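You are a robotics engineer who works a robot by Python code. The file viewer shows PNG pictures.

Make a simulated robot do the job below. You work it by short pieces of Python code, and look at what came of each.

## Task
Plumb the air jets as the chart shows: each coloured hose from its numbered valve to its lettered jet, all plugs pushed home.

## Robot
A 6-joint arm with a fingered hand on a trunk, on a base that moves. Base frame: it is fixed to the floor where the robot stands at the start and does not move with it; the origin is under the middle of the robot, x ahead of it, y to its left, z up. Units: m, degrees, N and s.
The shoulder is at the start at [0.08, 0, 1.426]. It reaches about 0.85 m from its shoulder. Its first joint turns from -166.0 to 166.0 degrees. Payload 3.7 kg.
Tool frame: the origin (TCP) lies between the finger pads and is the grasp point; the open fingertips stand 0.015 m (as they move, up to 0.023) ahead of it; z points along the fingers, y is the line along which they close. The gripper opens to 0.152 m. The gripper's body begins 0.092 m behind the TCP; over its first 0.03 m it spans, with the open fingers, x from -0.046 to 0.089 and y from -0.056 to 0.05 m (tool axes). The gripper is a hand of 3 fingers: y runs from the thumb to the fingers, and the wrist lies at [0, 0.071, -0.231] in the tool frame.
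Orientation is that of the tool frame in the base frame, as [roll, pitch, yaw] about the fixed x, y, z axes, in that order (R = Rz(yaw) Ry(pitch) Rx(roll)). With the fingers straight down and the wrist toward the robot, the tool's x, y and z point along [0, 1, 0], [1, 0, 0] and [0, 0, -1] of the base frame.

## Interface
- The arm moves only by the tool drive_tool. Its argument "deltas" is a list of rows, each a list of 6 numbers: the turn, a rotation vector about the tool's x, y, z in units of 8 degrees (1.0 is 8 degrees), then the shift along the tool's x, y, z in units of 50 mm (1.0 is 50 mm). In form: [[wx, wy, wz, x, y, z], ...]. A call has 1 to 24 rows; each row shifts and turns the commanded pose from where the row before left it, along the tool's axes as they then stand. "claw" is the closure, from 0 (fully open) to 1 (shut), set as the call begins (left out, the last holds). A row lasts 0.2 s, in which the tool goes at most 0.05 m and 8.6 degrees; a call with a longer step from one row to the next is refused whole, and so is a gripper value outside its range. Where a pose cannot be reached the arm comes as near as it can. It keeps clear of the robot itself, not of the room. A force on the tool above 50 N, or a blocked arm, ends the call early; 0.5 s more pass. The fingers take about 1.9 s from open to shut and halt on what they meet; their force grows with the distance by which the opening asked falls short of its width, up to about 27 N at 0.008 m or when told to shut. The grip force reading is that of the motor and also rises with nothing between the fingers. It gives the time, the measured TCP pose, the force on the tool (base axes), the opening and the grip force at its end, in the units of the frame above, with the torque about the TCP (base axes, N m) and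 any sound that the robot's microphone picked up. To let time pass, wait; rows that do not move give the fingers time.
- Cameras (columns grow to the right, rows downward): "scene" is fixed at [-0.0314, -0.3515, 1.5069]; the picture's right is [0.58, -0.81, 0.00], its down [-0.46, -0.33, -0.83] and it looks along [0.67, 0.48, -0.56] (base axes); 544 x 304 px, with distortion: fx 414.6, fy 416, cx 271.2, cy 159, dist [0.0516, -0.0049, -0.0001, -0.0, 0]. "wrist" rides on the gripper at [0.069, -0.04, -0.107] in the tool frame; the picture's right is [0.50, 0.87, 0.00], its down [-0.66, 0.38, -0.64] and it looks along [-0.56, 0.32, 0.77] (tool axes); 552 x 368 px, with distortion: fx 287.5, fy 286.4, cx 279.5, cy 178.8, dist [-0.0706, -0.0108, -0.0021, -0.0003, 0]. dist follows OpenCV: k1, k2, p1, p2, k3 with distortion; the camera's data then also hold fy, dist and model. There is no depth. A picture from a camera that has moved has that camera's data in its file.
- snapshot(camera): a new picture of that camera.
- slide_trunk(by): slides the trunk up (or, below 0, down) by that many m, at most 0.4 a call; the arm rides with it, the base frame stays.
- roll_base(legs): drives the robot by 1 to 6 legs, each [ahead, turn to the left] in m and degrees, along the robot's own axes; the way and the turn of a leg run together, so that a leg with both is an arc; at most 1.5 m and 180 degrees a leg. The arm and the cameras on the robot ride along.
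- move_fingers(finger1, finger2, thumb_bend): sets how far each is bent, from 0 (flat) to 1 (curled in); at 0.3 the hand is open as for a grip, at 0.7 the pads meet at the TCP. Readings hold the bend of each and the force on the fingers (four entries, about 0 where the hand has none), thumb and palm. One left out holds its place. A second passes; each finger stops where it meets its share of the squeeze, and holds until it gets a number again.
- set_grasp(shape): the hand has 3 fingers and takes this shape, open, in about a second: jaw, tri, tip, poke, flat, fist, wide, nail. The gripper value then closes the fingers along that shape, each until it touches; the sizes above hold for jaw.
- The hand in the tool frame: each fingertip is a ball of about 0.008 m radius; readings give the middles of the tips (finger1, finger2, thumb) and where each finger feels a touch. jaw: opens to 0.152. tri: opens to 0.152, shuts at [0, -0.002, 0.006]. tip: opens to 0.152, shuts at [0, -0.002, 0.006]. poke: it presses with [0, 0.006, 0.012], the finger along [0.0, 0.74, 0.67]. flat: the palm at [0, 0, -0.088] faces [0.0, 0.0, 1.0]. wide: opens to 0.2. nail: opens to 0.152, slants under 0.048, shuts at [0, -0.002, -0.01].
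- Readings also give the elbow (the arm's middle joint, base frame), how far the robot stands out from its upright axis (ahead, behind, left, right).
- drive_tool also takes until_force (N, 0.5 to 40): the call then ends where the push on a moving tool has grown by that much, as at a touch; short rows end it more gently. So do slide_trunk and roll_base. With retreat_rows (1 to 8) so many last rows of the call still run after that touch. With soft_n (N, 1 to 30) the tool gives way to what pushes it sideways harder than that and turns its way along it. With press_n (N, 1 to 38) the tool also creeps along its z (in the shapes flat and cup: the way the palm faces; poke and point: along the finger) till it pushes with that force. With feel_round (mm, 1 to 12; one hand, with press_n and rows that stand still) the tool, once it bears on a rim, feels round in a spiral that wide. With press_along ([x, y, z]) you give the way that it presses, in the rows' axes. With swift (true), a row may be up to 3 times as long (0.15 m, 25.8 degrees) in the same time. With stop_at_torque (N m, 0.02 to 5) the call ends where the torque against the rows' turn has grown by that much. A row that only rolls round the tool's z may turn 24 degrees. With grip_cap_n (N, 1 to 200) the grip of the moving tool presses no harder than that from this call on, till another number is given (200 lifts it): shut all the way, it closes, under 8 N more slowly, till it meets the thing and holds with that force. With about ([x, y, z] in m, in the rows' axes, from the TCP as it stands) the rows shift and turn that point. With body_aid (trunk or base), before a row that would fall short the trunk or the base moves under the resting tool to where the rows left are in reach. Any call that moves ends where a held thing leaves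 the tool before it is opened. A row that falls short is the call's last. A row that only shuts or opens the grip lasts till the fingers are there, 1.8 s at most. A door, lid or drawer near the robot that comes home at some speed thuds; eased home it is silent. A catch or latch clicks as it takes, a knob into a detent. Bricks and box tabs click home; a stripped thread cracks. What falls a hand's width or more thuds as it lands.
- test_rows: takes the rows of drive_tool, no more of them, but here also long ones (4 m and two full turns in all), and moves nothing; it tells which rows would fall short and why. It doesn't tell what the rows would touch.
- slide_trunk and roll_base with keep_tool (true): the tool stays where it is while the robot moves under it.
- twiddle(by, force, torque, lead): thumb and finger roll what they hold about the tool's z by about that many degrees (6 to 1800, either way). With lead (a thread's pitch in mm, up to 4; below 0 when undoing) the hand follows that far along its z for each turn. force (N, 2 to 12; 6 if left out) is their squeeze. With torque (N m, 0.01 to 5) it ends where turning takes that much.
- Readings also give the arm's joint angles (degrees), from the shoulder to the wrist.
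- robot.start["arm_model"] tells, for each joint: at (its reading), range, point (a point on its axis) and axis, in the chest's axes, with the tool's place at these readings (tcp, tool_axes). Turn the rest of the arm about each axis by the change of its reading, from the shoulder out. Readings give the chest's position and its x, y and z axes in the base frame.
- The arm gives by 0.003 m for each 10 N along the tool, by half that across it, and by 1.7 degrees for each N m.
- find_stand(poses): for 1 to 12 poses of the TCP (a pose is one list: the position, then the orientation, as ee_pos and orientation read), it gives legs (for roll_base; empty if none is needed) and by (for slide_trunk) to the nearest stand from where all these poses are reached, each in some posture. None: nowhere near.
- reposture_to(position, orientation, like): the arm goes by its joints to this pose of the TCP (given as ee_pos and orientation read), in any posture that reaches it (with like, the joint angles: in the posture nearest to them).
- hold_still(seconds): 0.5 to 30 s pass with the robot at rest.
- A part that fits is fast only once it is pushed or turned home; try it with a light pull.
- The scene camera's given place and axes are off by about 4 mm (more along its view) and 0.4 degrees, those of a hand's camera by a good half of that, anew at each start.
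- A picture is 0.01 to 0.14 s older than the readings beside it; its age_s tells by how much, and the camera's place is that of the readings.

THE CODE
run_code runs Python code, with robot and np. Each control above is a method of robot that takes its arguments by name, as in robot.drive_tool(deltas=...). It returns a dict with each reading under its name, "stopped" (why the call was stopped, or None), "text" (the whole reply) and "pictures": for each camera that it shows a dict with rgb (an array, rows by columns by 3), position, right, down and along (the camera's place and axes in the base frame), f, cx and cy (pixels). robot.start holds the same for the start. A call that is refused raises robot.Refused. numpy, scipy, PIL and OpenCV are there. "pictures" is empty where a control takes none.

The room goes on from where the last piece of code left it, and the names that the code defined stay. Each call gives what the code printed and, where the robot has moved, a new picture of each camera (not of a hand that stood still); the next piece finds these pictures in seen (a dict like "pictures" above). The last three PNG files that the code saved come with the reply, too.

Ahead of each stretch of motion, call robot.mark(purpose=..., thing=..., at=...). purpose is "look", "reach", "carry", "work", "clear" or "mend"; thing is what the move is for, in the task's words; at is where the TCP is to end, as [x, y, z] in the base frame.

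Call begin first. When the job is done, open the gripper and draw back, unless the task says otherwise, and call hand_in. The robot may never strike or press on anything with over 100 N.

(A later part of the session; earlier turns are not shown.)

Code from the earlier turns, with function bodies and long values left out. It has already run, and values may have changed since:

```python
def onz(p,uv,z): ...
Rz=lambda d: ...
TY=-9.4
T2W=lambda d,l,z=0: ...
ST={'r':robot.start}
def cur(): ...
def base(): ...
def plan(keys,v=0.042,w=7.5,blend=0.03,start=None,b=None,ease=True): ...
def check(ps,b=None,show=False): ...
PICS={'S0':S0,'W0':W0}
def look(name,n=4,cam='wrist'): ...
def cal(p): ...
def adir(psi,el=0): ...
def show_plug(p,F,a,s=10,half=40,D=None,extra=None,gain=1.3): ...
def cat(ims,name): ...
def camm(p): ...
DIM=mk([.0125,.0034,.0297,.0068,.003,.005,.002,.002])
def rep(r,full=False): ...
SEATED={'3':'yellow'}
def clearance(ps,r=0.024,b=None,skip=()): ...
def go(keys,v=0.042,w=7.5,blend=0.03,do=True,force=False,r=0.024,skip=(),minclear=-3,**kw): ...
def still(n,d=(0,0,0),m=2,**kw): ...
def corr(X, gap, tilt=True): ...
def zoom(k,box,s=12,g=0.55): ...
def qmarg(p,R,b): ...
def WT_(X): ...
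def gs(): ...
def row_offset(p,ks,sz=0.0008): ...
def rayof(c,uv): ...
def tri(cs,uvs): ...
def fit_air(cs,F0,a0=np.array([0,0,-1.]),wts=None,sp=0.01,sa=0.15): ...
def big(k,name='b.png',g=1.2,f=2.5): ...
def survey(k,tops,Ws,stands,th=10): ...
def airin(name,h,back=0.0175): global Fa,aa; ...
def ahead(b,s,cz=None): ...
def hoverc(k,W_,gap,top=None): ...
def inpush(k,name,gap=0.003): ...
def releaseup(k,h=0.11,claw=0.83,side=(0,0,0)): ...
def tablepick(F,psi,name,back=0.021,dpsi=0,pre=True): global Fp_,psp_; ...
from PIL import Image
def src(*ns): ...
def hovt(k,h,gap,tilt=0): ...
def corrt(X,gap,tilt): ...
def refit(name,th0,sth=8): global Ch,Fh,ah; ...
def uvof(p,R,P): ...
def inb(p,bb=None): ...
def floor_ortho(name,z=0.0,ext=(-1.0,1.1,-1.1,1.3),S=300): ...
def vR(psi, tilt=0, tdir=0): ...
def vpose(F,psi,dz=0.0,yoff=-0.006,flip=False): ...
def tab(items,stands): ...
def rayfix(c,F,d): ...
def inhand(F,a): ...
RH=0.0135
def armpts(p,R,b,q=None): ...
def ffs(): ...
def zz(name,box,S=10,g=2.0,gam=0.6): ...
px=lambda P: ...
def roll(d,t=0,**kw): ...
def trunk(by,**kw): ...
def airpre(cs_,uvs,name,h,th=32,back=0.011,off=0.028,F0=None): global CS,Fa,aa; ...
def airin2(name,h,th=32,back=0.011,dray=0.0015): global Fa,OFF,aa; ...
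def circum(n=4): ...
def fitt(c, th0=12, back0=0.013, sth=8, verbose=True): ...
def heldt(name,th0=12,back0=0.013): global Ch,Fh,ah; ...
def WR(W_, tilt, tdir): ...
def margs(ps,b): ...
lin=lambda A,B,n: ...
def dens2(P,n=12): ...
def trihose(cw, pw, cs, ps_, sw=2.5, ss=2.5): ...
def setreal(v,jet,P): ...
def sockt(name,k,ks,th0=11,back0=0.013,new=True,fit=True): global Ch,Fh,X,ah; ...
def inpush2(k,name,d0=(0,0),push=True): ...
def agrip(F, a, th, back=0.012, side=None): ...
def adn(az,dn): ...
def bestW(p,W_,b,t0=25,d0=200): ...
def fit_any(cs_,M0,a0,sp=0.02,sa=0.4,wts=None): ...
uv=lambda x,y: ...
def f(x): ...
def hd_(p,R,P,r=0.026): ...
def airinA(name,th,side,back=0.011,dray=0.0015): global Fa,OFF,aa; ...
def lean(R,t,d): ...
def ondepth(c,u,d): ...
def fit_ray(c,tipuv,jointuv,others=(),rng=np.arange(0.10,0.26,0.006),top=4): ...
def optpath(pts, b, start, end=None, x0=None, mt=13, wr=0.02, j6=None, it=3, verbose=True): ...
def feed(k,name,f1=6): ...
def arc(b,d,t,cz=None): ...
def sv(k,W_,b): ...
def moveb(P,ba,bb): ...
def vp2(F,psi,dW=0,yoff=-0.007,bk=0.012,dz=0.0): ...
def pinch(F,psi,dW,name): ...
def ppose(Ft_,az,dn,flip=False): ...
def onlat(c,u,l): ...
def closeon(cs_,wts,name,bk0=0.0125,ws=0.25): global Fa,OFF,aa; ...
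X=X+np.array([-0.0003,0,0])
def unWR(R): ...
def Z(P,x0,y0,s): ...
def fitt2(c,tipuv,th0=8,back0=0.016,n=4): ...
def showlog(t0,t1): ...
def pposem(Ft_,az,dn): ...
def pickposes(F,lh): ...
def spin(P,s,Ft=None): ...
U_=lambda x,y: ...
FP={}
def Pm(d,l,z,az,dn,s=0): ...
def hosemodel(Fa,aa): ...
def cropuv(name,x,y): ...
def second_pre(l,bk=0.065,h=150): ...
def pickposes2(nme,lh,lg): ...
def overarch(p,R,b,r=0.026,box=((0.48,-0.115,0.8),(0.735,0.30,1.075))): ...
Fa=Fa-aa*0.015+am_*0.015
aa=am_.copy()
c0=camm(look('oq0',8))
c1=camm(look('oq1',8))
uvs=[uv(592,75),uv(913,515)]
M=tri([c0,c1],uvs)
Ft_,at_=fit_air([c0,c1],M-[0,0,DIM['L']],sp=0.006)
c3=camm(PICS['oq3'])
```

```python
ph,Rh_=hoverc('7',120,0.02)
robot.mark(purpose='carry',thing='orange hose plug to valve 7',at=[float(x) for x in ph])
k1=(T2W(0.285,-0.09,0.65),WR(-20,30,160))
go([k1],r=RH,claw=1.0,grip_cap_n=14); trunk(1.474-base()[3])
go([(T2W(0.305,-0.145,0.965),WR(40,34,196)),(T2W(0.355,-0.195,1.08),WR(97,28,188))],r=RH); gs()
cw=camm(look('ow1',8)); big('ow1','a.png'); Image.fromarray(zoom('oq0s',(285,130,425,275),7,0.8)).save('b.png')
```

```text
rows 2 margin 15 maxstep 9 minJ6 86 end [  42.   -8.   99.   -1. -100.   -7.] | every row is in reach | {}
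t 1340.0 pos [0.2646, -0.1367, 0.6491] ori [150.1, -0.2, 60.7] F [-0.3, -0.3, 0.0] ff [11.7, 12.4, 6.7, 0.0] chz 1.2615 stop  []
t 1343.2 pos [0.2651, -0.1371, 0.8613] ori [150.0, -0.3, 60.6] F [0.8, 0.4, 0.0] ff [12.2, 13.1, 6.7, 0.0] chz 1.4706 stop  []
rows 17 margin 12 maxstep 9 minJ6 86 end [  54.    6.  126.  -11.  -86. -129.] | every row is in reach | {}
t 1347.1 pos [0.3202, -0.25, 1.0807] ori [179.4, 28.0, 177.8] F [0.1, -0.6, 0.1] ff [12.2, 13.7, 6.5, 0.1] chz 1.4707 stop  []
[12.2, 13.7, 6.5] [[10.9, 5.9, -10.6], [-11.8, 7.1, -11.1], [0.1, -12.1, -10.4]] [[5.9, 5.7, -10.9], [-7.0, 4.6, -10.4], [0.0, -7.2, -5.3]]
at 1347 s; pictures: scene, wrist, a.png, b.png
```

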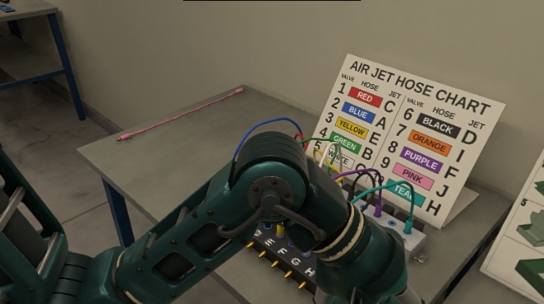

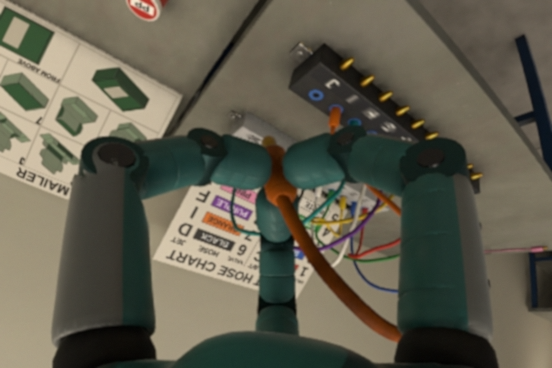

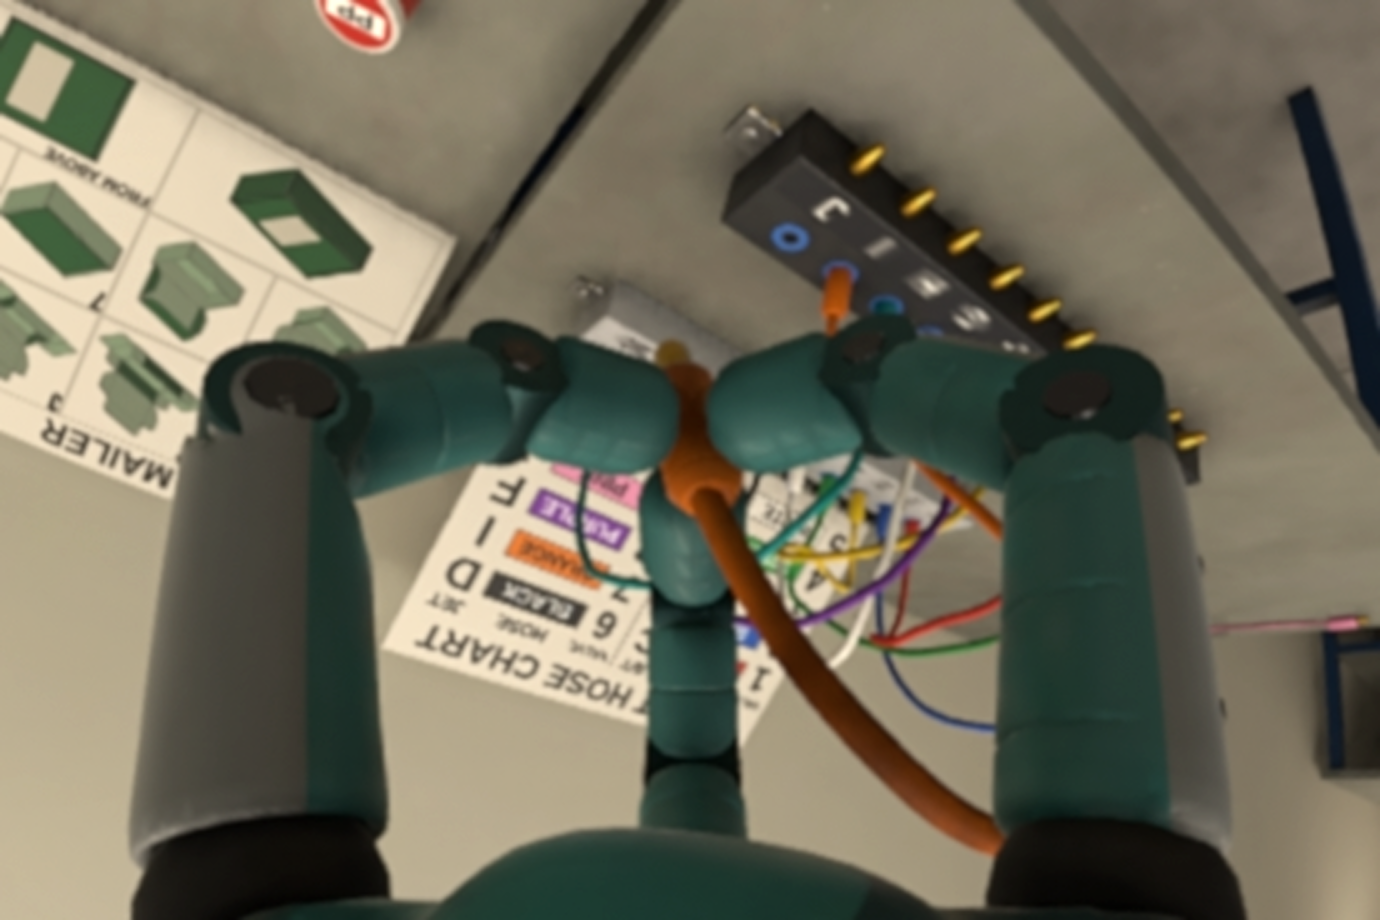

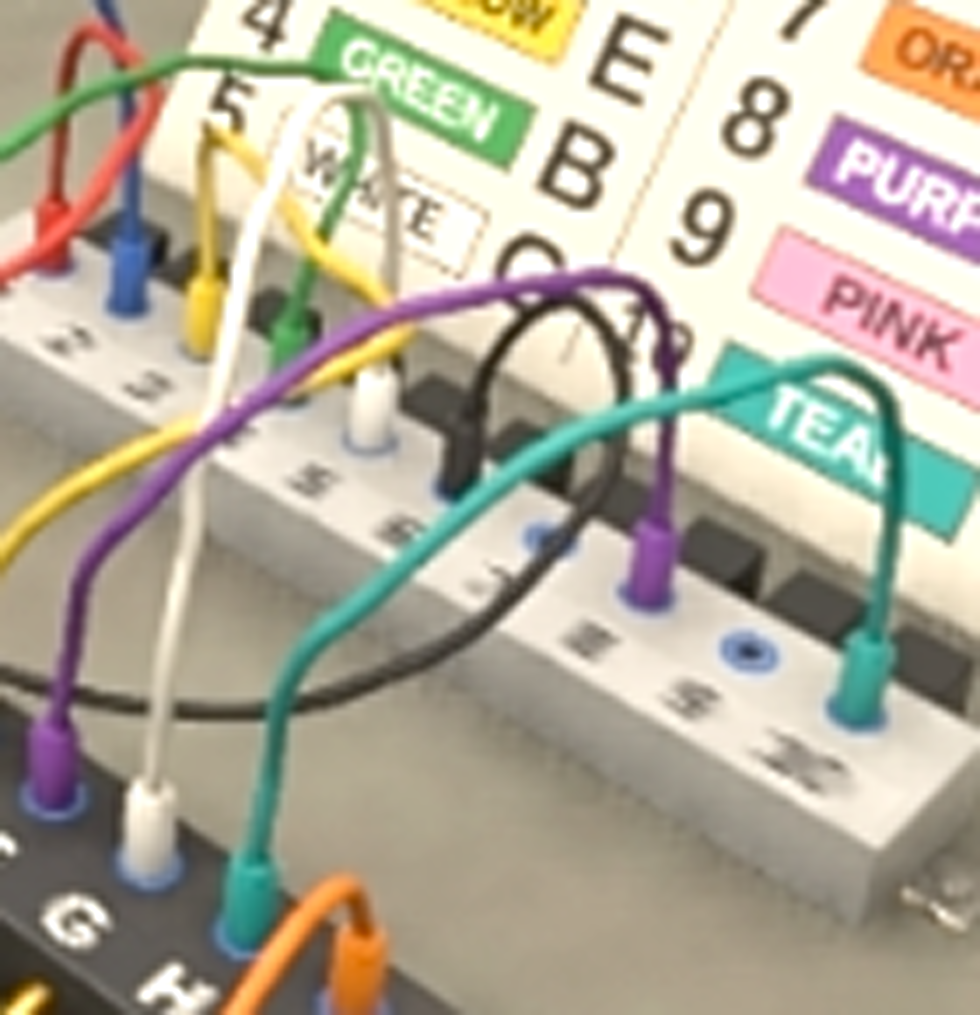

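```python
b0=base(); bt_=WT_([b0[0],b0[1],0]); d_=(0.19-bt_[0])/np.cos(np.radians(b0[2]-TY)); print(round(d_,3))
roll(d_); b0=base(); print(np.round(WT_([*b0[:2],0]),3),b0[2]-TY,np.round(WT_(cur()[0]),3)); gs()
cw=camm(look('ow2',8)); look('ow2s',8,'scene'); big('ow2','a.png')
```

```text
0.262
t 1349.6 pos [0.5827, -0.228, 1.0813] ori [179.6, 27.9, 177.5] F [-0.5, -0.1, -0.5] ff [12.2, 13.1, 5.7, 0.0] chz 1.4708 stop  []
[0.194 0.087 0.   ] 14.477198262949358 [ 0.612 -0.13   1.081]
[12.2, 13.1, 5.7] [[10.9, 5.9, -10.6], [-11.8, 7.1, -11.1], [0.1, -12.1, -10.4]] [[6.0, 5.0, -11.7], [-7.1, 5.8, -9.8], [-0.6, -6.9, -4.9]]
at 1350 s; pictures: scene, wrist, a.png
```

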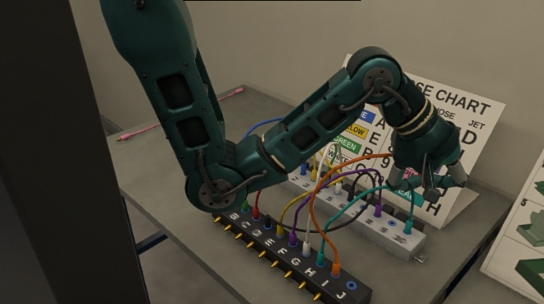

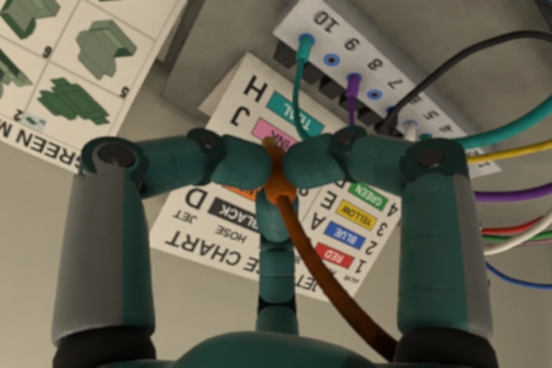

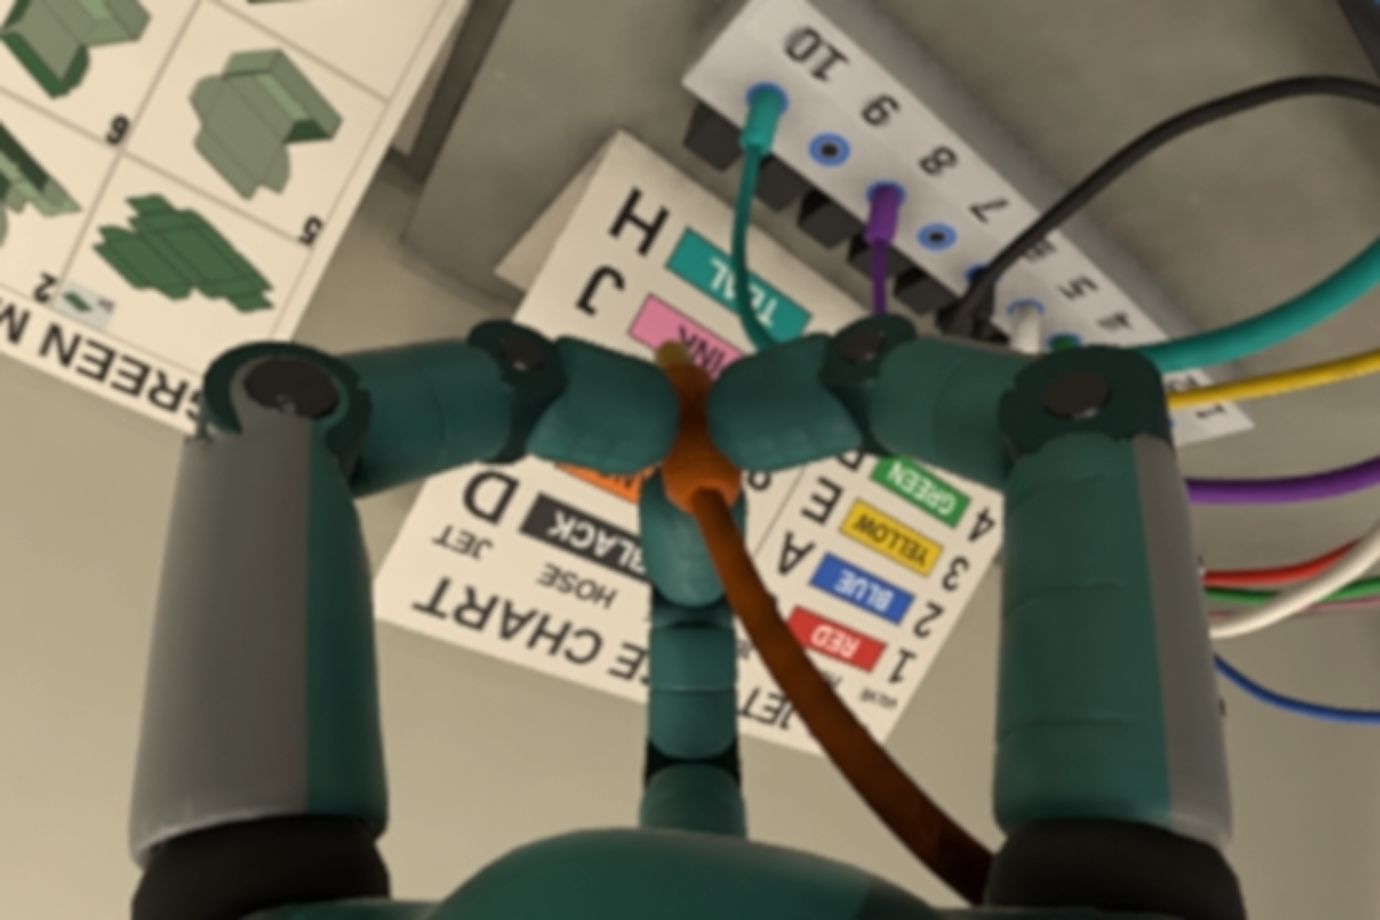

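```python
cs=cal(PICS['oq0s'])
bw=[(948,322),(975,290),(1010,255),(1100,180),(1200,112),(1300,85),(1378,95)]
bs=Z([(560,295),(605,325),(625,390),(608,475),(550,550),(480,630),(380,688),(250,712),(100,700)],285,130,7)
BLK=trihose(cw,bw,cs,bs); print(np.round(BLK[::3],3))
pw=[(883,240),(880,280),(880,312)]; ps_=Z([(655,525),(665,450),(668,370),(655,300),(610,275)],285,130,7)
print(np.round(trihose(cw,pw,cs,ps_)[::3],3))
pw=[(1190,492),(1250,490),(1320,482),(1378,468)]; ps_=Z([(610,275),(500,290),(400,315),(300,380),(200,455),(100,560)],285,130,7)
print(np.round(trihose(cw,pw,cs,ps_)[::3],3))
pw=[(755,152),(740,220),(745,290),(765,338)]; ps_=Z([(872,640),(888,540),(895,440),(880,385),(835,362),(760,375)],285,130,7)
print(np.round(trihose(cw,pw,cs,ps_)[::3],3))
pw=[(1150,358),(1230,342),(1310,305),(1378,255)]; ps_=Z([(760,375),(650,410),(540,450),(430,540),(300,660)],285,130,7)
print(np.round(trihose(cw,pw,cs,ps_)[::3],3))
```

```text
[[ 0.643 -0.027  0.982]
 [ 0.634 -0.032  0.982]
 [ 0.625 -0.036  0.983]
 [ 0.614 -0.042  0.986]
 [ 0.61  -0.04   0.98 ]
 [ 0.593 -0.042  0.977]
 [ 0.579 -0.042  0.971]
 [ 0.564 -0.044  0.97 ]
 [ 0.552 -0.04   0.963]
 [ 0.537 -0.048  0.978]
 [ 0.535 -0.002  0.927]
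 [ 0.527  0.015  0.917]
 [ 0.518  0.024  0.918]]
[[ 0.692 -0.02   0.909]
 [ 0.691 -0.02   0.922]
 [ 0.689 -0.02   0.934]
 [ 0.688 -0.02   0.944]
 [ 0.687 -0.019  0.953]]
[[ 0.57  -0.023  1.061]
 [ 0.565 -0.021  1.061]
 [ 0.559 -0.018  1.061]
 [ 0.554 -0.013  1.059]
 [ 0.548 -0.009  1.057]
 [ 0.542 -0.01   1.058]
 [ 0.536 -0.008  1.056]]
[[ 0.683 -0.097  0.924]
 [ 0.681 -0.097  0.945]
 [ 0.691 -0.092  0.951]
 [ 0.669 -0.098  0.985]
 [ 0.654 -0.102  1.01 ]
 [ 0.641 -0.104  1.027]
 [ 0.632 -0.105  1.039]]
[[ 0.551 -0.08   1.064]
 [ 0.546 -0.078  1.063]
 [ 0.541 -0.075  1.062]
 [ 0.537 -0.066  1.054]
 [ 0.531 -0.064  1.052]
 [ 0.526 -0.062  1.048]
 [ 0.52  -0.057  1.041]]
at 1350 s; pictures: none, as the robot has not moved
```

```python
Fh,ah,Ch=fitt(cw,12,0.0137); ph,Rh_=hoverc('7',120,0.02); print(np.round(WT_(ph),3),unWR(Rh_),qmarg(ph,Rh_,base())[0])
keys2=[(T2W(0.68,-0.07,1.09),WR(108,20,185)),(T2W(0.745,0.0,1.06),WR(118,10,215)),(T2W(0.768,0.017,1.0),lean(Rh_,6,170)),(T2W(0.766,0.018,0.932),lean(Rh_,4,160))]
go(keys2,r=RH,blend=0.02,v=0.025,until_force=6); gs(); look('ov0',8)
```

```text
centre [-0.6  0.9 -8.7] back 14.5 theta 9.0 ntilt -4.1 off 0.1 0.4 sc 1.77 tip [-2.8 -3.8 23.1]
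[0.696 0.018 0.919] (120, 10, 324) 35.425665223574626
rows 15 margin 21 maxstep 9 minJ6 72 end [  20.   33.   56.  -30.  -72. -121.] | every row is in reach | {}
t 1362.9 pos [0.7586, -0.1073, 0.9324] ori [174.1, -1.7, -159.5] F [0.7, 0.1, -0.7] ff [12.4, 12.7, 8.2, 0.0] chz 1.4708 stop  []
[12.4, 12.7, 8.2] [[10.9, 5.9, -10.6], [-12.2, 6.8, -10.2], [0.1, -12.1, -10.4]] [[6.1, 4.2, -9.8], [-6.9, 5.0, -9.1], [-3.1, -6.5, -5.2]]
at 1363 s; pictures: scene, wrist
```

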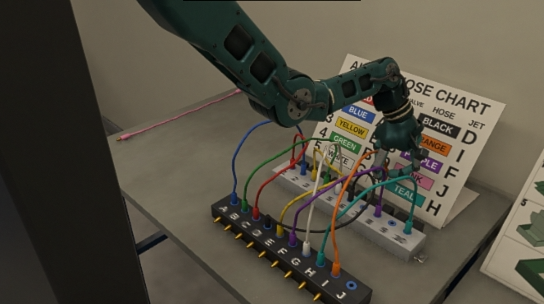

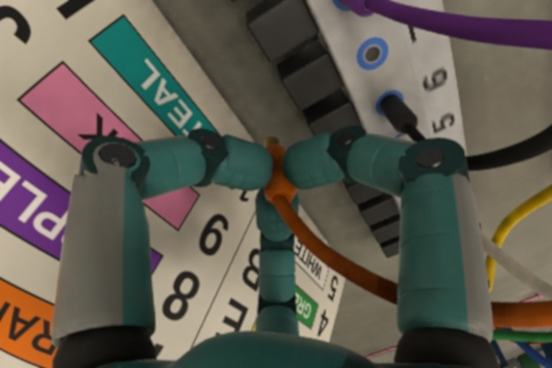

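```python
c0_=camm(PICS['ov0']); Fh,ah,Ch=fitt(c0_,9,0.0145); x0_,v0_=row_offset(c0_,['7']); print(np.round(x0_*1e3,1),v0_)
pe0,Re0=c0_['ee']; cat([show_plug(c0_,pe0+Re0@Fh,Re0@ah,s=6,half=60,gain=1.5)],'b.png'); FIT0=(Fh,ah,Ch)
ph,Rh_=hoverc('7',120,0.02)
go([(ph,Rh_)],v=0.015,r=RH,until_force=6); gs(); sockt('ov1','7',['7'],fit=False)
```

```text
centre [-0.5  1.  -8.6] back 15.2 theta 5.5 ntilt -2.2 off -0.2 0.2 sc 1.73 tip [-1.9 -1.9 24. ]
[-0.4  2.  -0.1] 0.5327587096102238
rows 6 margin 37 maxstep 5 minJ6 72 end [  21.   19.   77.  -29.  -78. -125.] | every row is in reach | {'plugs': (20, 'th')}
t 1366.2 pos [0.6905, -0.0963, 0.9194] ori [174.1, -2.1, -159.4] F [0.8, 0.2, 0.2] ff [12.7, 12.7, 8.2, 0.0] chz 1.4708 stop  []
[12.7, 12.7, 8.2] [[10.9, 5.9, -10.6], [-12.2, 6.8, -10.2], [0.1, -12.1, -10.4]] [[5.9, 4.1, -10.0], [-6.8, 5.5, -9.2], [-2.7, -6.2, -5.9]]
row [ 0.5  1.4 -0.2] 0.58
tip rel [ 0.2 -1.3 20. ] tilt 0.4
at 1366 s; pictures: scene, wrist, b.png, a.png
```

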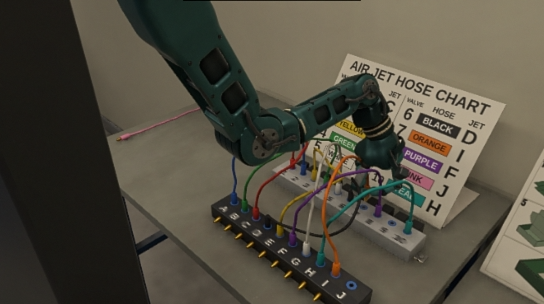

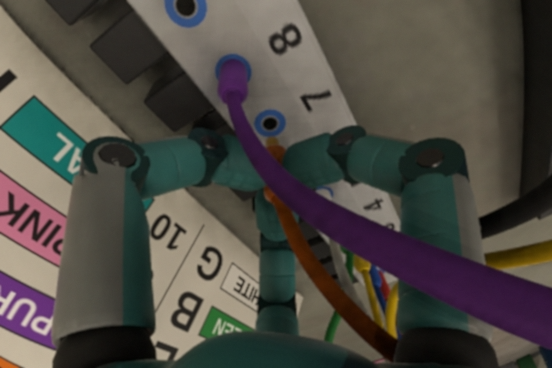

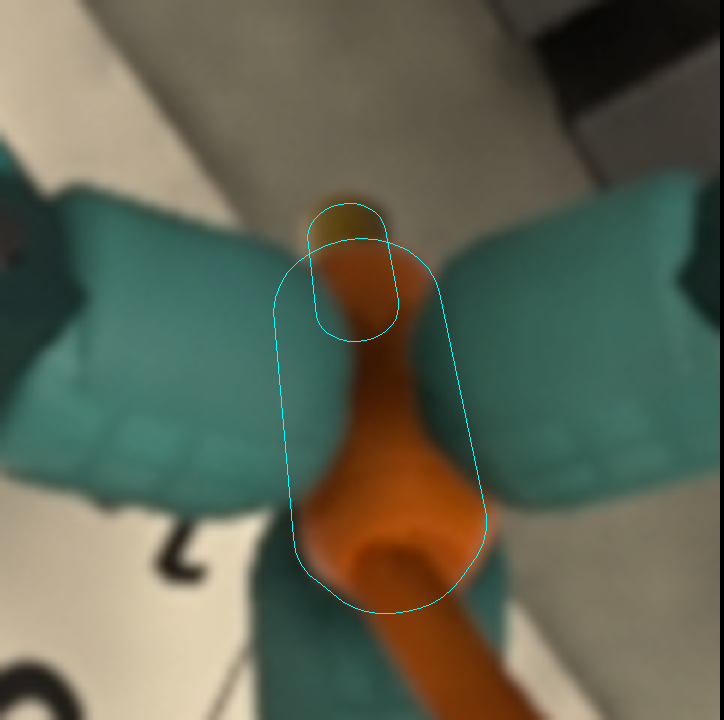

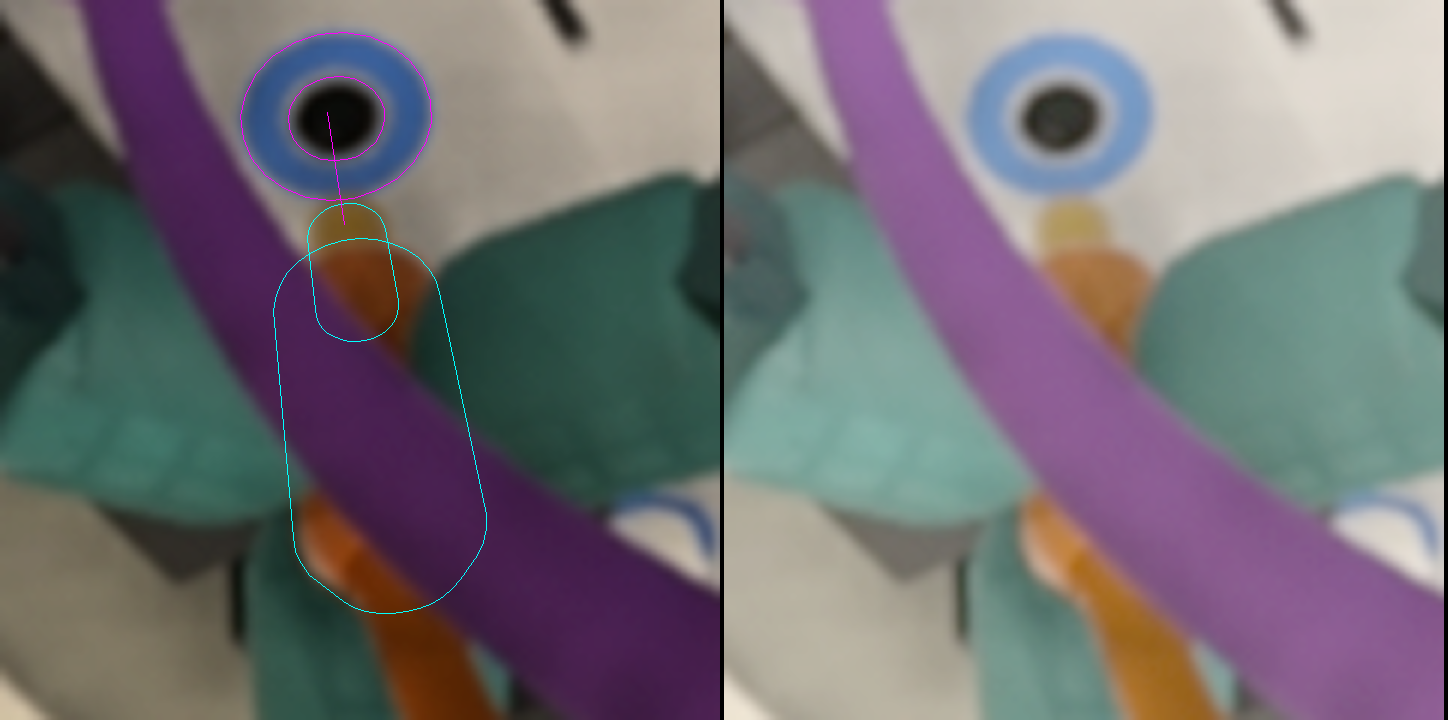

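```python
go([corr(X,0.003)],v=0.008,w=4,r=RH,until_force=5); gs(); sockt('ov2','7',['7'],fit=False)
```

```text
rows 4 margin 38 maxstep 1 minJ6 75 end [  20.   19.   73.  -30.  -75. -123.] | every row is in reach | {'valves': (27, 'th'), 'plugs': (7, 'th')}
t 1367.6 pos [0.6894, -0.0945, 0.9036] ori [174.6, -2.0, -159.5] F [0.0, -0.7, -0.4] ff [12.4, 12.7, 8.1, 0.0] chz 1.4708 stop  []
[12.4, 12.7, 8.1] [[10.9, 5.9, -10.6], [-12.2, 6.8, -10.2], [0.1, -12.1, -10.4]] [[6.2, 4.3, -9.5], [-7.4, 4.9, -8.7], [-1.8, -5.6, -6.4]]
row [-0.3  2.3 -0.1] 0.37
tip rel [-0.1 -0.6  4.1] tilt 0.2
at 1368 s; pictures: scene, wrist, a.png
```

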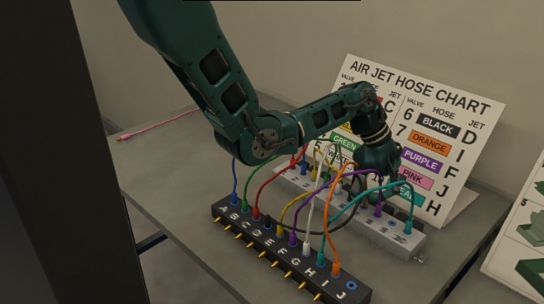

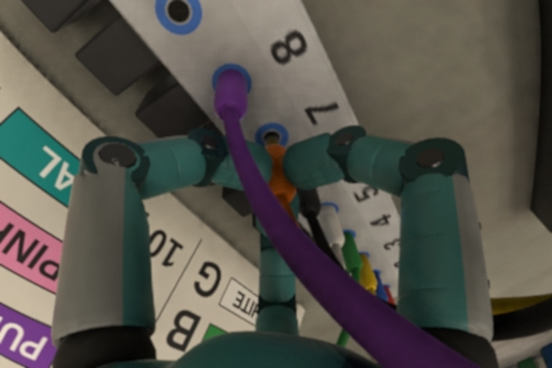

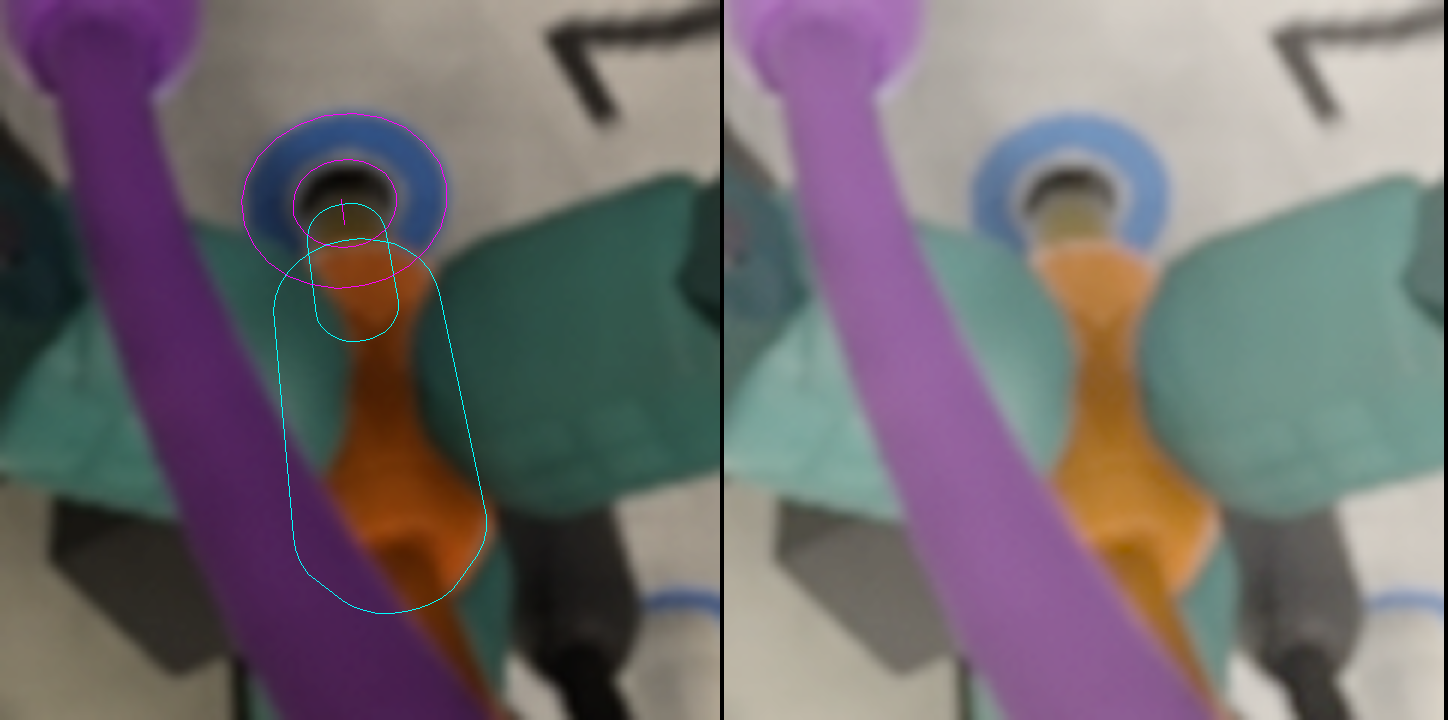

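```python
robot.mark(purpose='work',thing='push orange plug home in valve 7',at=[float(x) for x in cur()[0]-[0,0,0.018]])
sn=inpush2('7','ov3',(0.0003,0.0008))
```

```text
t 1369.7 pos [0.691, -0.0935, 0.8925] ori [174.7, -2.5, -159.5] F [-0.1, -0.4, -2.6] ff [11.9, 12.4, 7.6, 0.1] chz 1.4707 stop stopped in row 7: the force on the tool changed by as much a []
tip depth -7.0
t 1371.7 pos [0.6917, -0.0956, 0.8853] ori [175.0, -2.2, -159.4] F [-2.9, -0.4, 13.9] ff [27.4, 25.9, 23.5, 0.0] chz 1.4706 stop  ['heard: snap']
[27.4, 25.9, 23.5] [[10.9, 5.9, -10.6], [-12.2, 6.8, -10.2], [-0.7, -10.7, -11.1]] [[5.3, 3.2, -6.1], [-5.4, 4.7, -5.8], [-2.1, -6.4, -4.9]]
True
tip rel [  2.2  -1.9 -14.2] tilt 0.5
at 1372 s; pictures: scene, wrist, a.png
```

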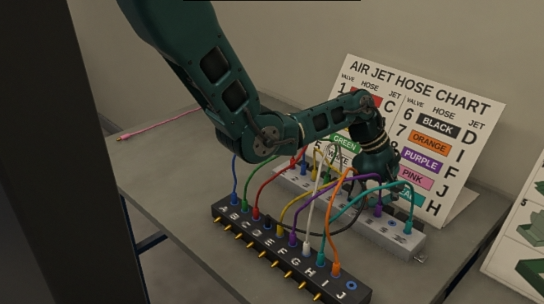

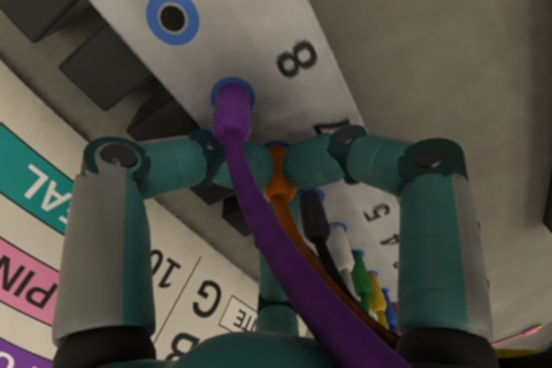

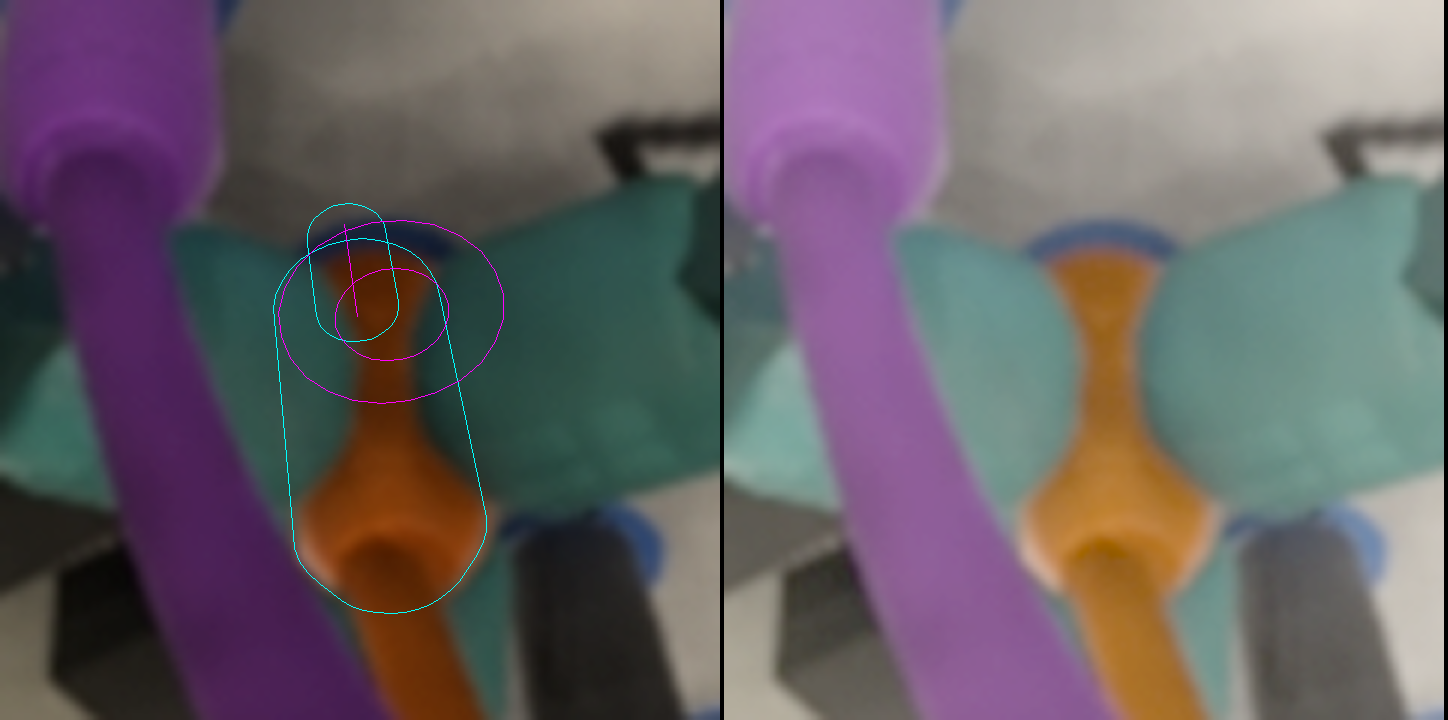

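```python
SEATED['7']='orange'
robot.mark(purpose='clear',thing='orange hose plug in valve 7',at=[float(x) for x in T2W(0.795,0.008,0.94)])
still(2,(0,0,0.005)); still(4,(0,0,0.010),m=4,claw=0.79)
pc,Rc_=ST['cmd']; print(np.round(WT_(pc),3))
go([(T2W(0.701,0.018,0.915),Rc_),(T2W(0.725,0.007,0.925),Rc_),(T2W(0.76,0.003,0.93),lean(Rc_,3,180)),(T2W(0.795,0.008,0.94),lean(Rc_,7,180))],v=0.02,r=0.024,blend=0.01,until_force=4,skip=('7',),minclear=-6); gs(); look('ov4',6); look('ov4s',8,'scene')
```

```text
t 1372.2 pos [0.6915, -0.0956, 0.8855] ori [174.9, -2.2, -159.4] F [0.3, 1.3, 5.0] ff [25.3, 25.0, 22.4, 0.1] chz 1.4707 stop  []
t 1373.3 pos [0.692, -0.0934, 0.8921] ori [174.7, -2.4, -159.5] F [1.4, 0.9, -0.8] ff [0.1, 0.1, 0.0, 0.0] chz 1.4715 stop  []
[0.696 0.02  0.892]
rows 8 margin 39 maxstep 4 minJ6 66 end [  21.   33.   57.  -31.  -66. -118.] | every row is in reach | {'valves': (25, 'th'), 'chart': (30, 'th'), 'plugs': (7, 'th')}
t 1378.6 pos [0.7857, -0.1218, 0.9412] ori [178.2, 3.8, -159.5] F [0.4, -0.4, 1.0] ff [0.0, 0.0, 0.1, 0.0] chz 1.4703 stop  []
[0.0, 0.0, 0.1] [[20.9, 12.2, -10.0], [-21.1, 12.4, -10.1], [0.3, -24.4, -10.3]] []
at 1379 s; pictures: scene, wrist
```

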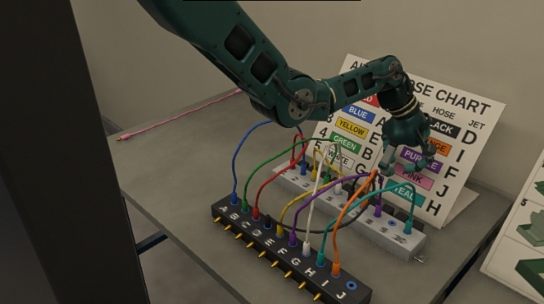

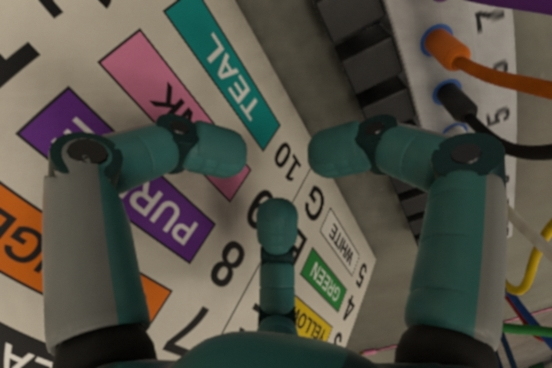

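```python
b0=base()
def pickposes3(nme,lh,lg,azh):
    F,psi=FP[nme]; sf=adir(azh+TY); g=agrip(T2W(0.267,lg,0.746),adn(azh,54),32,0.0135,sf)[:2]
    return [vp2(F,psi,180,dz=0.045),vp2(F,psi,180),Pm(0.24,lh,0.808,azh+12,15,10),(g[0]+sf*0.034+[0,0,0.026],g[1]),g]
for lh,lg,azh in ((0.66,0.687,191),(0.625,0.655,196),(0.59,0.625,200)):
    print(lh)
    for h_ in (0,20):
      for cz in (1.16,1.19,1.22,1.25):
        b=(b0[0],b0[1],b0[2]+h_,cz); PP=pickposes3('pink',lh,lg,azh); print(' ',h_,cz,[round(qmarg(p,R,b)[0]) for p,R in PP])
```

```text
0.66
  0 1.16 [14, 16, 18, -99, -99]
  0 1.19 [15, 12, 18, -99, -99]
  0 1.22 [16, -99, 19, -99, -99]
  0 1.25 [-99, -99, 20, -99, -99]
  20 1.16 [13, 15, 18, 7, -99]
  20 1.19 [15, 17, 19, 13, -99]
  20 1.22 [16, 18, 20, -99, -99]
  20 1.25 [17, 18, 21, -99, -99]
0.625
  0 1.16 [14, 16, 22, 4, -99]
  0 1.19 [15, 12, 23, 9, -99]
  0 1.22 [16, -99, 24, 7, -99]
  0 1.25 [-99, -99, 23, -99, -99]
  20 1.16 [13, 15, 23, -3, 2]
  20 1.19 [15, 17, 24, 1, 8]
  20 1.22 [16, 18, 25, 6, -99]
  20 1.25 [17, 18, 27, 12, -99]
0.59
  0 1.16 [14, 16, 24, -5, 0]
  0 1.19 [15, 12, 23, -1, 6]
  0 1.22 [16, -99, 23, 4, 7]
  0 1.25 [-99, -99, 22, 10, -99]
  20 1.16 [13, 15, 26, -9, -6]
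  20 1.19 [15, 17, 27, -6, -2]
  20 1.22 [16, 18, 26, -2, 4]
  20 1.25 [17, 18, 25, 3, 11]
at 1379 s; pictures: none, as the robot has not moved
```

```python
for lh,lg,azh in ((0.66,0.687,191),(0.635,0.665,195),(0.61,0.642,198)):
    print(lh)
    for h_ in (30,40,50):
      print(' ',h_,[(cz,[round(qmarg(p,R,(b0[0],b0[1],b0[2]+h_,cz))[0]) for p,R in pickposes3('pink',lh,lg,azh)]) for cz in (1.21,1.23,1.25)])
for h_ in (30,40):
    bP=(b0[0],b0[1],b0[2]+h_,1.474); Qp=arc(bP,-0.32,-40); print(h_,np.round(WT_([Qp[0],Qp[1],0]),3),Qp[2]-TY)
    print('  J',round(qmarg(*hoverc('J',210,0.0),Qp)[0]),'pre2',round(qmarg(*second_pre(-0.112)[1],Qp)[0]))
    ph,Rh_=hoverc('9',120,0.02)
    for cz in (1.474,1.44):
        b=(*bP[:3],cz); print('  v9',cz,[round(qmarg(p,R,b)[0]) for p,R in [hoverc('9',120,-0.016),(ph,Rh_),(T2W(0.766,-0.057,0.932),lean(Rh_,6,160)),(T2W(0.79,-0.067,0.94),lean(Rh_,10,160))]],np.round(WT_(armpts(*hoverc('9',120,-0.016),b)[1]),2))
```

```text
0.66
  30 [(1.21, [16, 18, 21, 12, -99]), (1.23, [17, 20, 21, 14, -99]), (1.25, [18, 21, 22, -99, -99])]
  40 [(1.21, [17, 19, 22, 9, -99]), (1.23, [18, 21, 23, 13, -99]), (1.25, [19, 22, 23, 12, -99])]
  50 [(1.21, [18, 20, 23, 7, 4]), (1.23, [19, 22, 24, 11, -99]), (1.25, [20, 23, 25, 15, -99])]
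0.635
  30 [(1.21, [16, 18, 25, 4, 13]), (1.23, [17, 20, 26, 8, -99]), (1.25, [18, 21, 27, 12, -99])]
  40 [(1.21, [17, 19, 26, 2, 9]), (1.23, [18, 21, 27, 5, 12]), (1.25, [19, 22, 28, 9, -99])]
  50 [(1.21, [18, 20, 28, 0, 6]), (1.23, [19, 22, 29, 3, 11]), (1.25, [20, 23, 30, 7, -99])]
0.61
  30 [(1.21, [16, 18, 28, -2, 4]), (1.23, [17, 20, 29, 1, 8]), (1.25, [18, 21, 28, 5, 14])]
  40 [(1.21, [17, 19, 29, -4, 1]), (1.23, [18, 21, 29, -1, 5]), (1.25, [19, 22, 28, 3, 10])]
  50 [(1.21, [18, 20, 31, -5, -1]), (1.23, [19, 22, 29, -2, 3]), (1.25, [20, 23, 28, 1, 8])]
30 [-0.092 -0.042  0.   ] 4.47149125071868
  J 37 pre2 8
  v9 1.474 [38, 37, 32, 26] [0.44 0.07 1.2 ]
  v9 1.44 [38, 34, 42, 38] [0.43 0.08 1.16]
40 [-0.065 -0.09   0.   ] 14.47149125071868
  J 34 pre2 3
  v9 1.474 [31, 38, 22, 13] [0.45 0.08 1.21]
  v9 1.44 [38, 34, 36, 31] [0.44 0.08 1.17]
at 1379 s; pictures: none, as the robot has not moved
```

```python
for lg,azh in ((0.687,191),(0.665,195)):
  Fq=T2W(0.267,lg,0.746); aq=adn(azh,54); HMq=hosemodel(Fq,aq)
  for sd in (195,210,225):
    sf=adir(sd+TY); g=agrip(Fq,aq,32,0.0135,sf)[:2]; pre=(g[0]+sf*0.034+[0,0,0.026],g[1])
    print(lg,sd,unWR(g[1]),hd_(*g,HMq[3:]),clearance([g],0.026,(b0[0],b0[1],b0[2]+30,1.23)),[[(round(qmarg(*pre,(b0[0],b0[1],b0[2]+h_,cz))[0]),round(qmarg(*g,(b0[0],b0[1],b0[2]+h_,cz))[0])) for cz in (1.19,1.22,1.25)] for h_ in (0,30)])
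```

```text
0.687 195 (15, 5, 338) (24, 'palm') {'table': (16, 'f2')} [[(-99, -99), (-99, -99), (-99, -99)], [(6, 10), (11, -99), (11, -99)]]
0.687 210 (30, 13, 308) (24, 'palm') {'table': (7, 'f2')} [[(7, -99), (14, -99), (-99, -99)], [(-2, 5), (3, 13), (8, -99)]]
0.687 225 (44, 22, 307) (23, 'palm') {'table': (-2, 'f2')} [[(0, -99), (6, -99), (13, -99)], [(-7, 1), (-3, 8), (2, -99)]]
0.665 195 (15, 4, 15) (24, 'f1') {'table': (17, 'f2')} [[(12, -99), (-99, -99), (-99, -99)], [(1, 7), (6, 6), (12, -99)]]
0.665 210 (30, 11, 314) (24, 'f2') {'table': (8, 'f2')} [[(2, -99), (7, -99), (13, -99)], [(-6, 0), (-2, 6), (3, 9)]]
0.665 225 (45, 20, 311) (24, 'palm') {'table': (-2, 'f2')} [[(-4, 7), (0, -99), (6, -99)], [(-11, -4), (-7, 2), (-2, 9)]]
at 1379 s; pictures: none, as the robot has not moved
```

```python
vt=WT_([b0[0],b0[1],0])
for d_ in (0.12,0.16,0.20):
    b1=arc(b0,0,78); bP=ahead(b1,d_); print(d_,np.round(WT_([bP[0],bP[1],0]),3),round(bP[2]-TY))
    for lh,lg,azh in ((0.69,0.712,187),(0.66,0.687,191)):
        print('  ',lh,[(cz,[round(qmarg(p,R,(*bP[:3],cz))[0]) for p,R in pickposes3('pink',lh,lg,azh)]) for cz in (1.33,1.36,1.39,1.42)])
```

```text
0.12 [0.188 0.208 0.   ] 92
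   0.69 [(1.33, [29, 33, 16, 9, 15]), (1.36, [32, 37, 16, 15, 9]), (1.39, [35, 40, 17, 23, -99]), (1.42, [38, 28, 18, -99, -99])]
   0.66 [(1.33, [29, 33, 11, 4, 9]), (1.36, [32, 37, 11, 9, 17]), (1.39, [35, 40, 11, 16, -99]), (1.42, [38, 28, 12, 17, -99])]
0.16 [0.187 0.248 0.   ] 92
   0.69 [(1.33, [30, 34, 9, 4, 8]), (1.36, [33, 37, 9, 9, 14]), (1.39, [36, 41, 9, 15, 21]), (1.42, [39, 42, 10, 23, -99])]
   0.66 [(1.33, [30, 34, 4, -1, 3]), (1.36, [33, 37, 4, 4, 9]), (1.39, [36, 41, 4, 10, 17]), (1.42, [39, 42, 6, 17, -99])]
0.2 [0.185 0.288 0.   ] 92
   0.69 [(1.33, [28, 36, 2, 0, 3]), (1.36, [34, 35, 2, 5, 9]), (1.39, [35, 35, 2, 10, 15]), (1.42, [35, 36, 3, 17, 24])]
   0.66 [(1.33, [28, 36, -2, -5, -2]), (1.36, [34, 35, -2, 0, 4]), (1.39, [35, 35, -2, 6, 11]), (1.42, [35, 36, 0, 12, 18])]
at 1379 s; pictures: none, as the robot has not moved
```

```python
ca,cb=camm(PICS['t3']),camm(PICS['o3'])
def inb(P,b): return Rz(-b[2])@(P-[b[0],b[1],0])
ba=PICS['t3']['base']; print(ba,PICS['o3']['base'])
for ua,ub in (((752,520),(808,595)),((912,635),(955,695)),((943,676),(986,732)),((688,491),(748,570))):
    P=tri([ca,cb],[uv(*ua),uv(*ub)]); print(np.round(inb(P,ba),3))
P=tri([ca,cb],[uv(752,520),uv(808,595)]); print(np.round(inb(onz(cb,uv(750,660),P[2]),ba),3))
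cs=cal(PICS['ov4s']); 
for u in ((68,0),(150,300)):
    o_,r_=rayof(cs,np.array(u,float)); ob=inb(o_,b0); rb_=Rz(-b0[2])@r_; print([np.round(ob+rb_*t,2).tolist() for t in (0.3,0.4,0.5,0.6)])
```

```text
(0.205, 0.0536, np.float64(4.864514437760526), 1.4187) (0.2047, 0.0543, np.float64(5.301808763719513), 1.2792)
[-0.053  0.135  0.278]
[-0.063 -0.116  0.251]
[-0.074 -0.174  0.269]
[-0.066  0.207  0.284]
[-0.161  0.128  0.278]
[[-0.1, -0.14, 1.44], [-0.05, -0.06, 1.42], [0.01, 0.02, 1.4], [0.06, 0.1, 1.38]]
[[-0.16, -0.23, 1.27], [-0.12, -0.17, 1.2], [-0.08, -0.12, 1.12], [-0.05, -0.07, 1.04]]
at 1379 s; pictures: none, as the robot has not moved
```

```python
L1,L2=(-0.12,40),(0.235,30)
def colclear(b):
    return round((0.355-max(WT_(Rz(b[2])@np.array([x,y,0])+[b[0],b[1],0])[0] for x in (-0.05,-0.165) for y in (-0.135,0.135)))*1e3)
def legclear(b): t=WT_([b[0],b[1],0])[:2]; return round(min(np.hypot(*(t-[0.40,-0.17])),np.hypot(*(t-[0.40,0.74]))),3)
b1=arc(b0,*L1); bP=arc(b1,*L2); BS=[arc(b0,L1[0]*u,L1[1]*u) for u in np.linspace(0,1,7)]+[arc(b1,L2[0]*u,L2[1]*u) for u in np.linspace(0.2,1,5)]
print(np.round(WT_([bP[0],bP[1],0]),3),bP[2]-TY,[colclear(b) for b in BS],[legclear(b) for b in BS])
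st=ST['cmd']
ks=optpath([(0.795,0.008,1.05),(0.745,0.005,1.155)],b0,st,None,x0=[(112,-14,3),(85,-35,3)])
ps=plan(ks,start=st); print(check(ps),clearance(ps,0.026),[overarch(p,R,b0)[0] for p,R in ps])
print([overarch(*moveb(ks[-1],b0,b),b) for b in BS]); st2=moveb(ks[-1],b0,bP); print(np.round(WT_(st2[0]),3),unWR(st2[1]))
for lh,lg,azh in ((0.69,0.712,187),(0.675,0.70,189)):
    print('  ',lh,[(cz,[round(qmarg(p,R,(*bP[:3],cz))[0]) for p,R in pickposes3('pink',lh,lg,azh)]) for cz in (1.35,1.37,1.39)])
```

```text
[0.178 0.239 0.   ] 84.47149125071869 [176, 178, 180, 181, 180, 179, 178, 140, 108, 82, 62, 47] [np.float64(0.33), np.float64(0.338), np.float64(0.344), np.float64(0.35), np.float64(0.354), np.float64(0.357), np.float64(0.359), np.float64(0.361), np.float64(0.375), np.float64(0.398), np.float64(0.429), np.float64(0.465)]
[[110.0, -14.0, -0.0], [97.0, -25.0, 3.0]]
rows 7 margin 13 maxstep 11 minJ6 66 end [  18.   25.  116.  -42. -102. -115.] {'chart': (29, 'th')} [-18, -20, -22, -23, -9, 22, 46, 46]
[(46, 'elbow'), (55, 'elbow'), (65, 'f1'), (65, 'f1'), (65, 'f1'), (65, 'f1'), (65, 'f1'), (99, 'f1'), (145, 'cam'), (169, 'elbow'), (201, 'elbow'), (244, 'elbow')]
[0.445 0.729 1.155] (167, 26, 243)
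   0.69 [(1.35, [32, 36, 10, 9, 14]), (1.37, [33, 38, 10, 13, 19]), (1.39, [35, 40, 10, 17, 14])]
   0.675 [(1.35, [32, 36, 7, 6, 11]), (1.37, [33, 38, 7, 10, 16]), (1.39, [35, 40, 8, 14, 22])]
at 1379 s; pictures: none, as the robot has not moved
```

```python
F,psi=FP['pink']
robot.mark(purpose='reach',thing='pink hose near plug',at=[float(x) for x in vp2(F,psi,180)[0]])
go(ks,r=0.026,claw=0.78)
r=robot.roll_base(legs=[list(map(float,L1)),list(map(float,L2))]); rep(r); ST['cmd']=cur(); b0=base(); print(np.round(WT_([b0[0],b0[1],0]),3),b0[2]-TY,colclear(b0),np.round(WT_(cur()[0]),3),unWR(cur()[1]))
```

```text
rows 7 margin 13 maxstep 11 minJ6 66 end [  18.   25.  116.  -42. -102. -115.] | every row is in reach | {}
t 1380.4 pos [0.7366, -0.1162, 1.1562] ori [-173.2, 25.1, 179.3] F [0.8, -0.1, 0.0] ff [0.1, 0.0, 0.1, 0.0] chz 1.4702 stop  []
t 1384.7 pos [0.5506, 0.6501, 1.1557] ori [-173.3, 24.8, -110.1] F [0.1, 1.1, 0.0] ff [0.0, 0.0, 0.0, 0.0] chz 1.4705 stop  []
[0.177 0.238 0.   ] 85.22339750918124 48 [0.437 0.731 1.156] (168, 26, 244)
at 1385 s; pictures: scene, wrist
```

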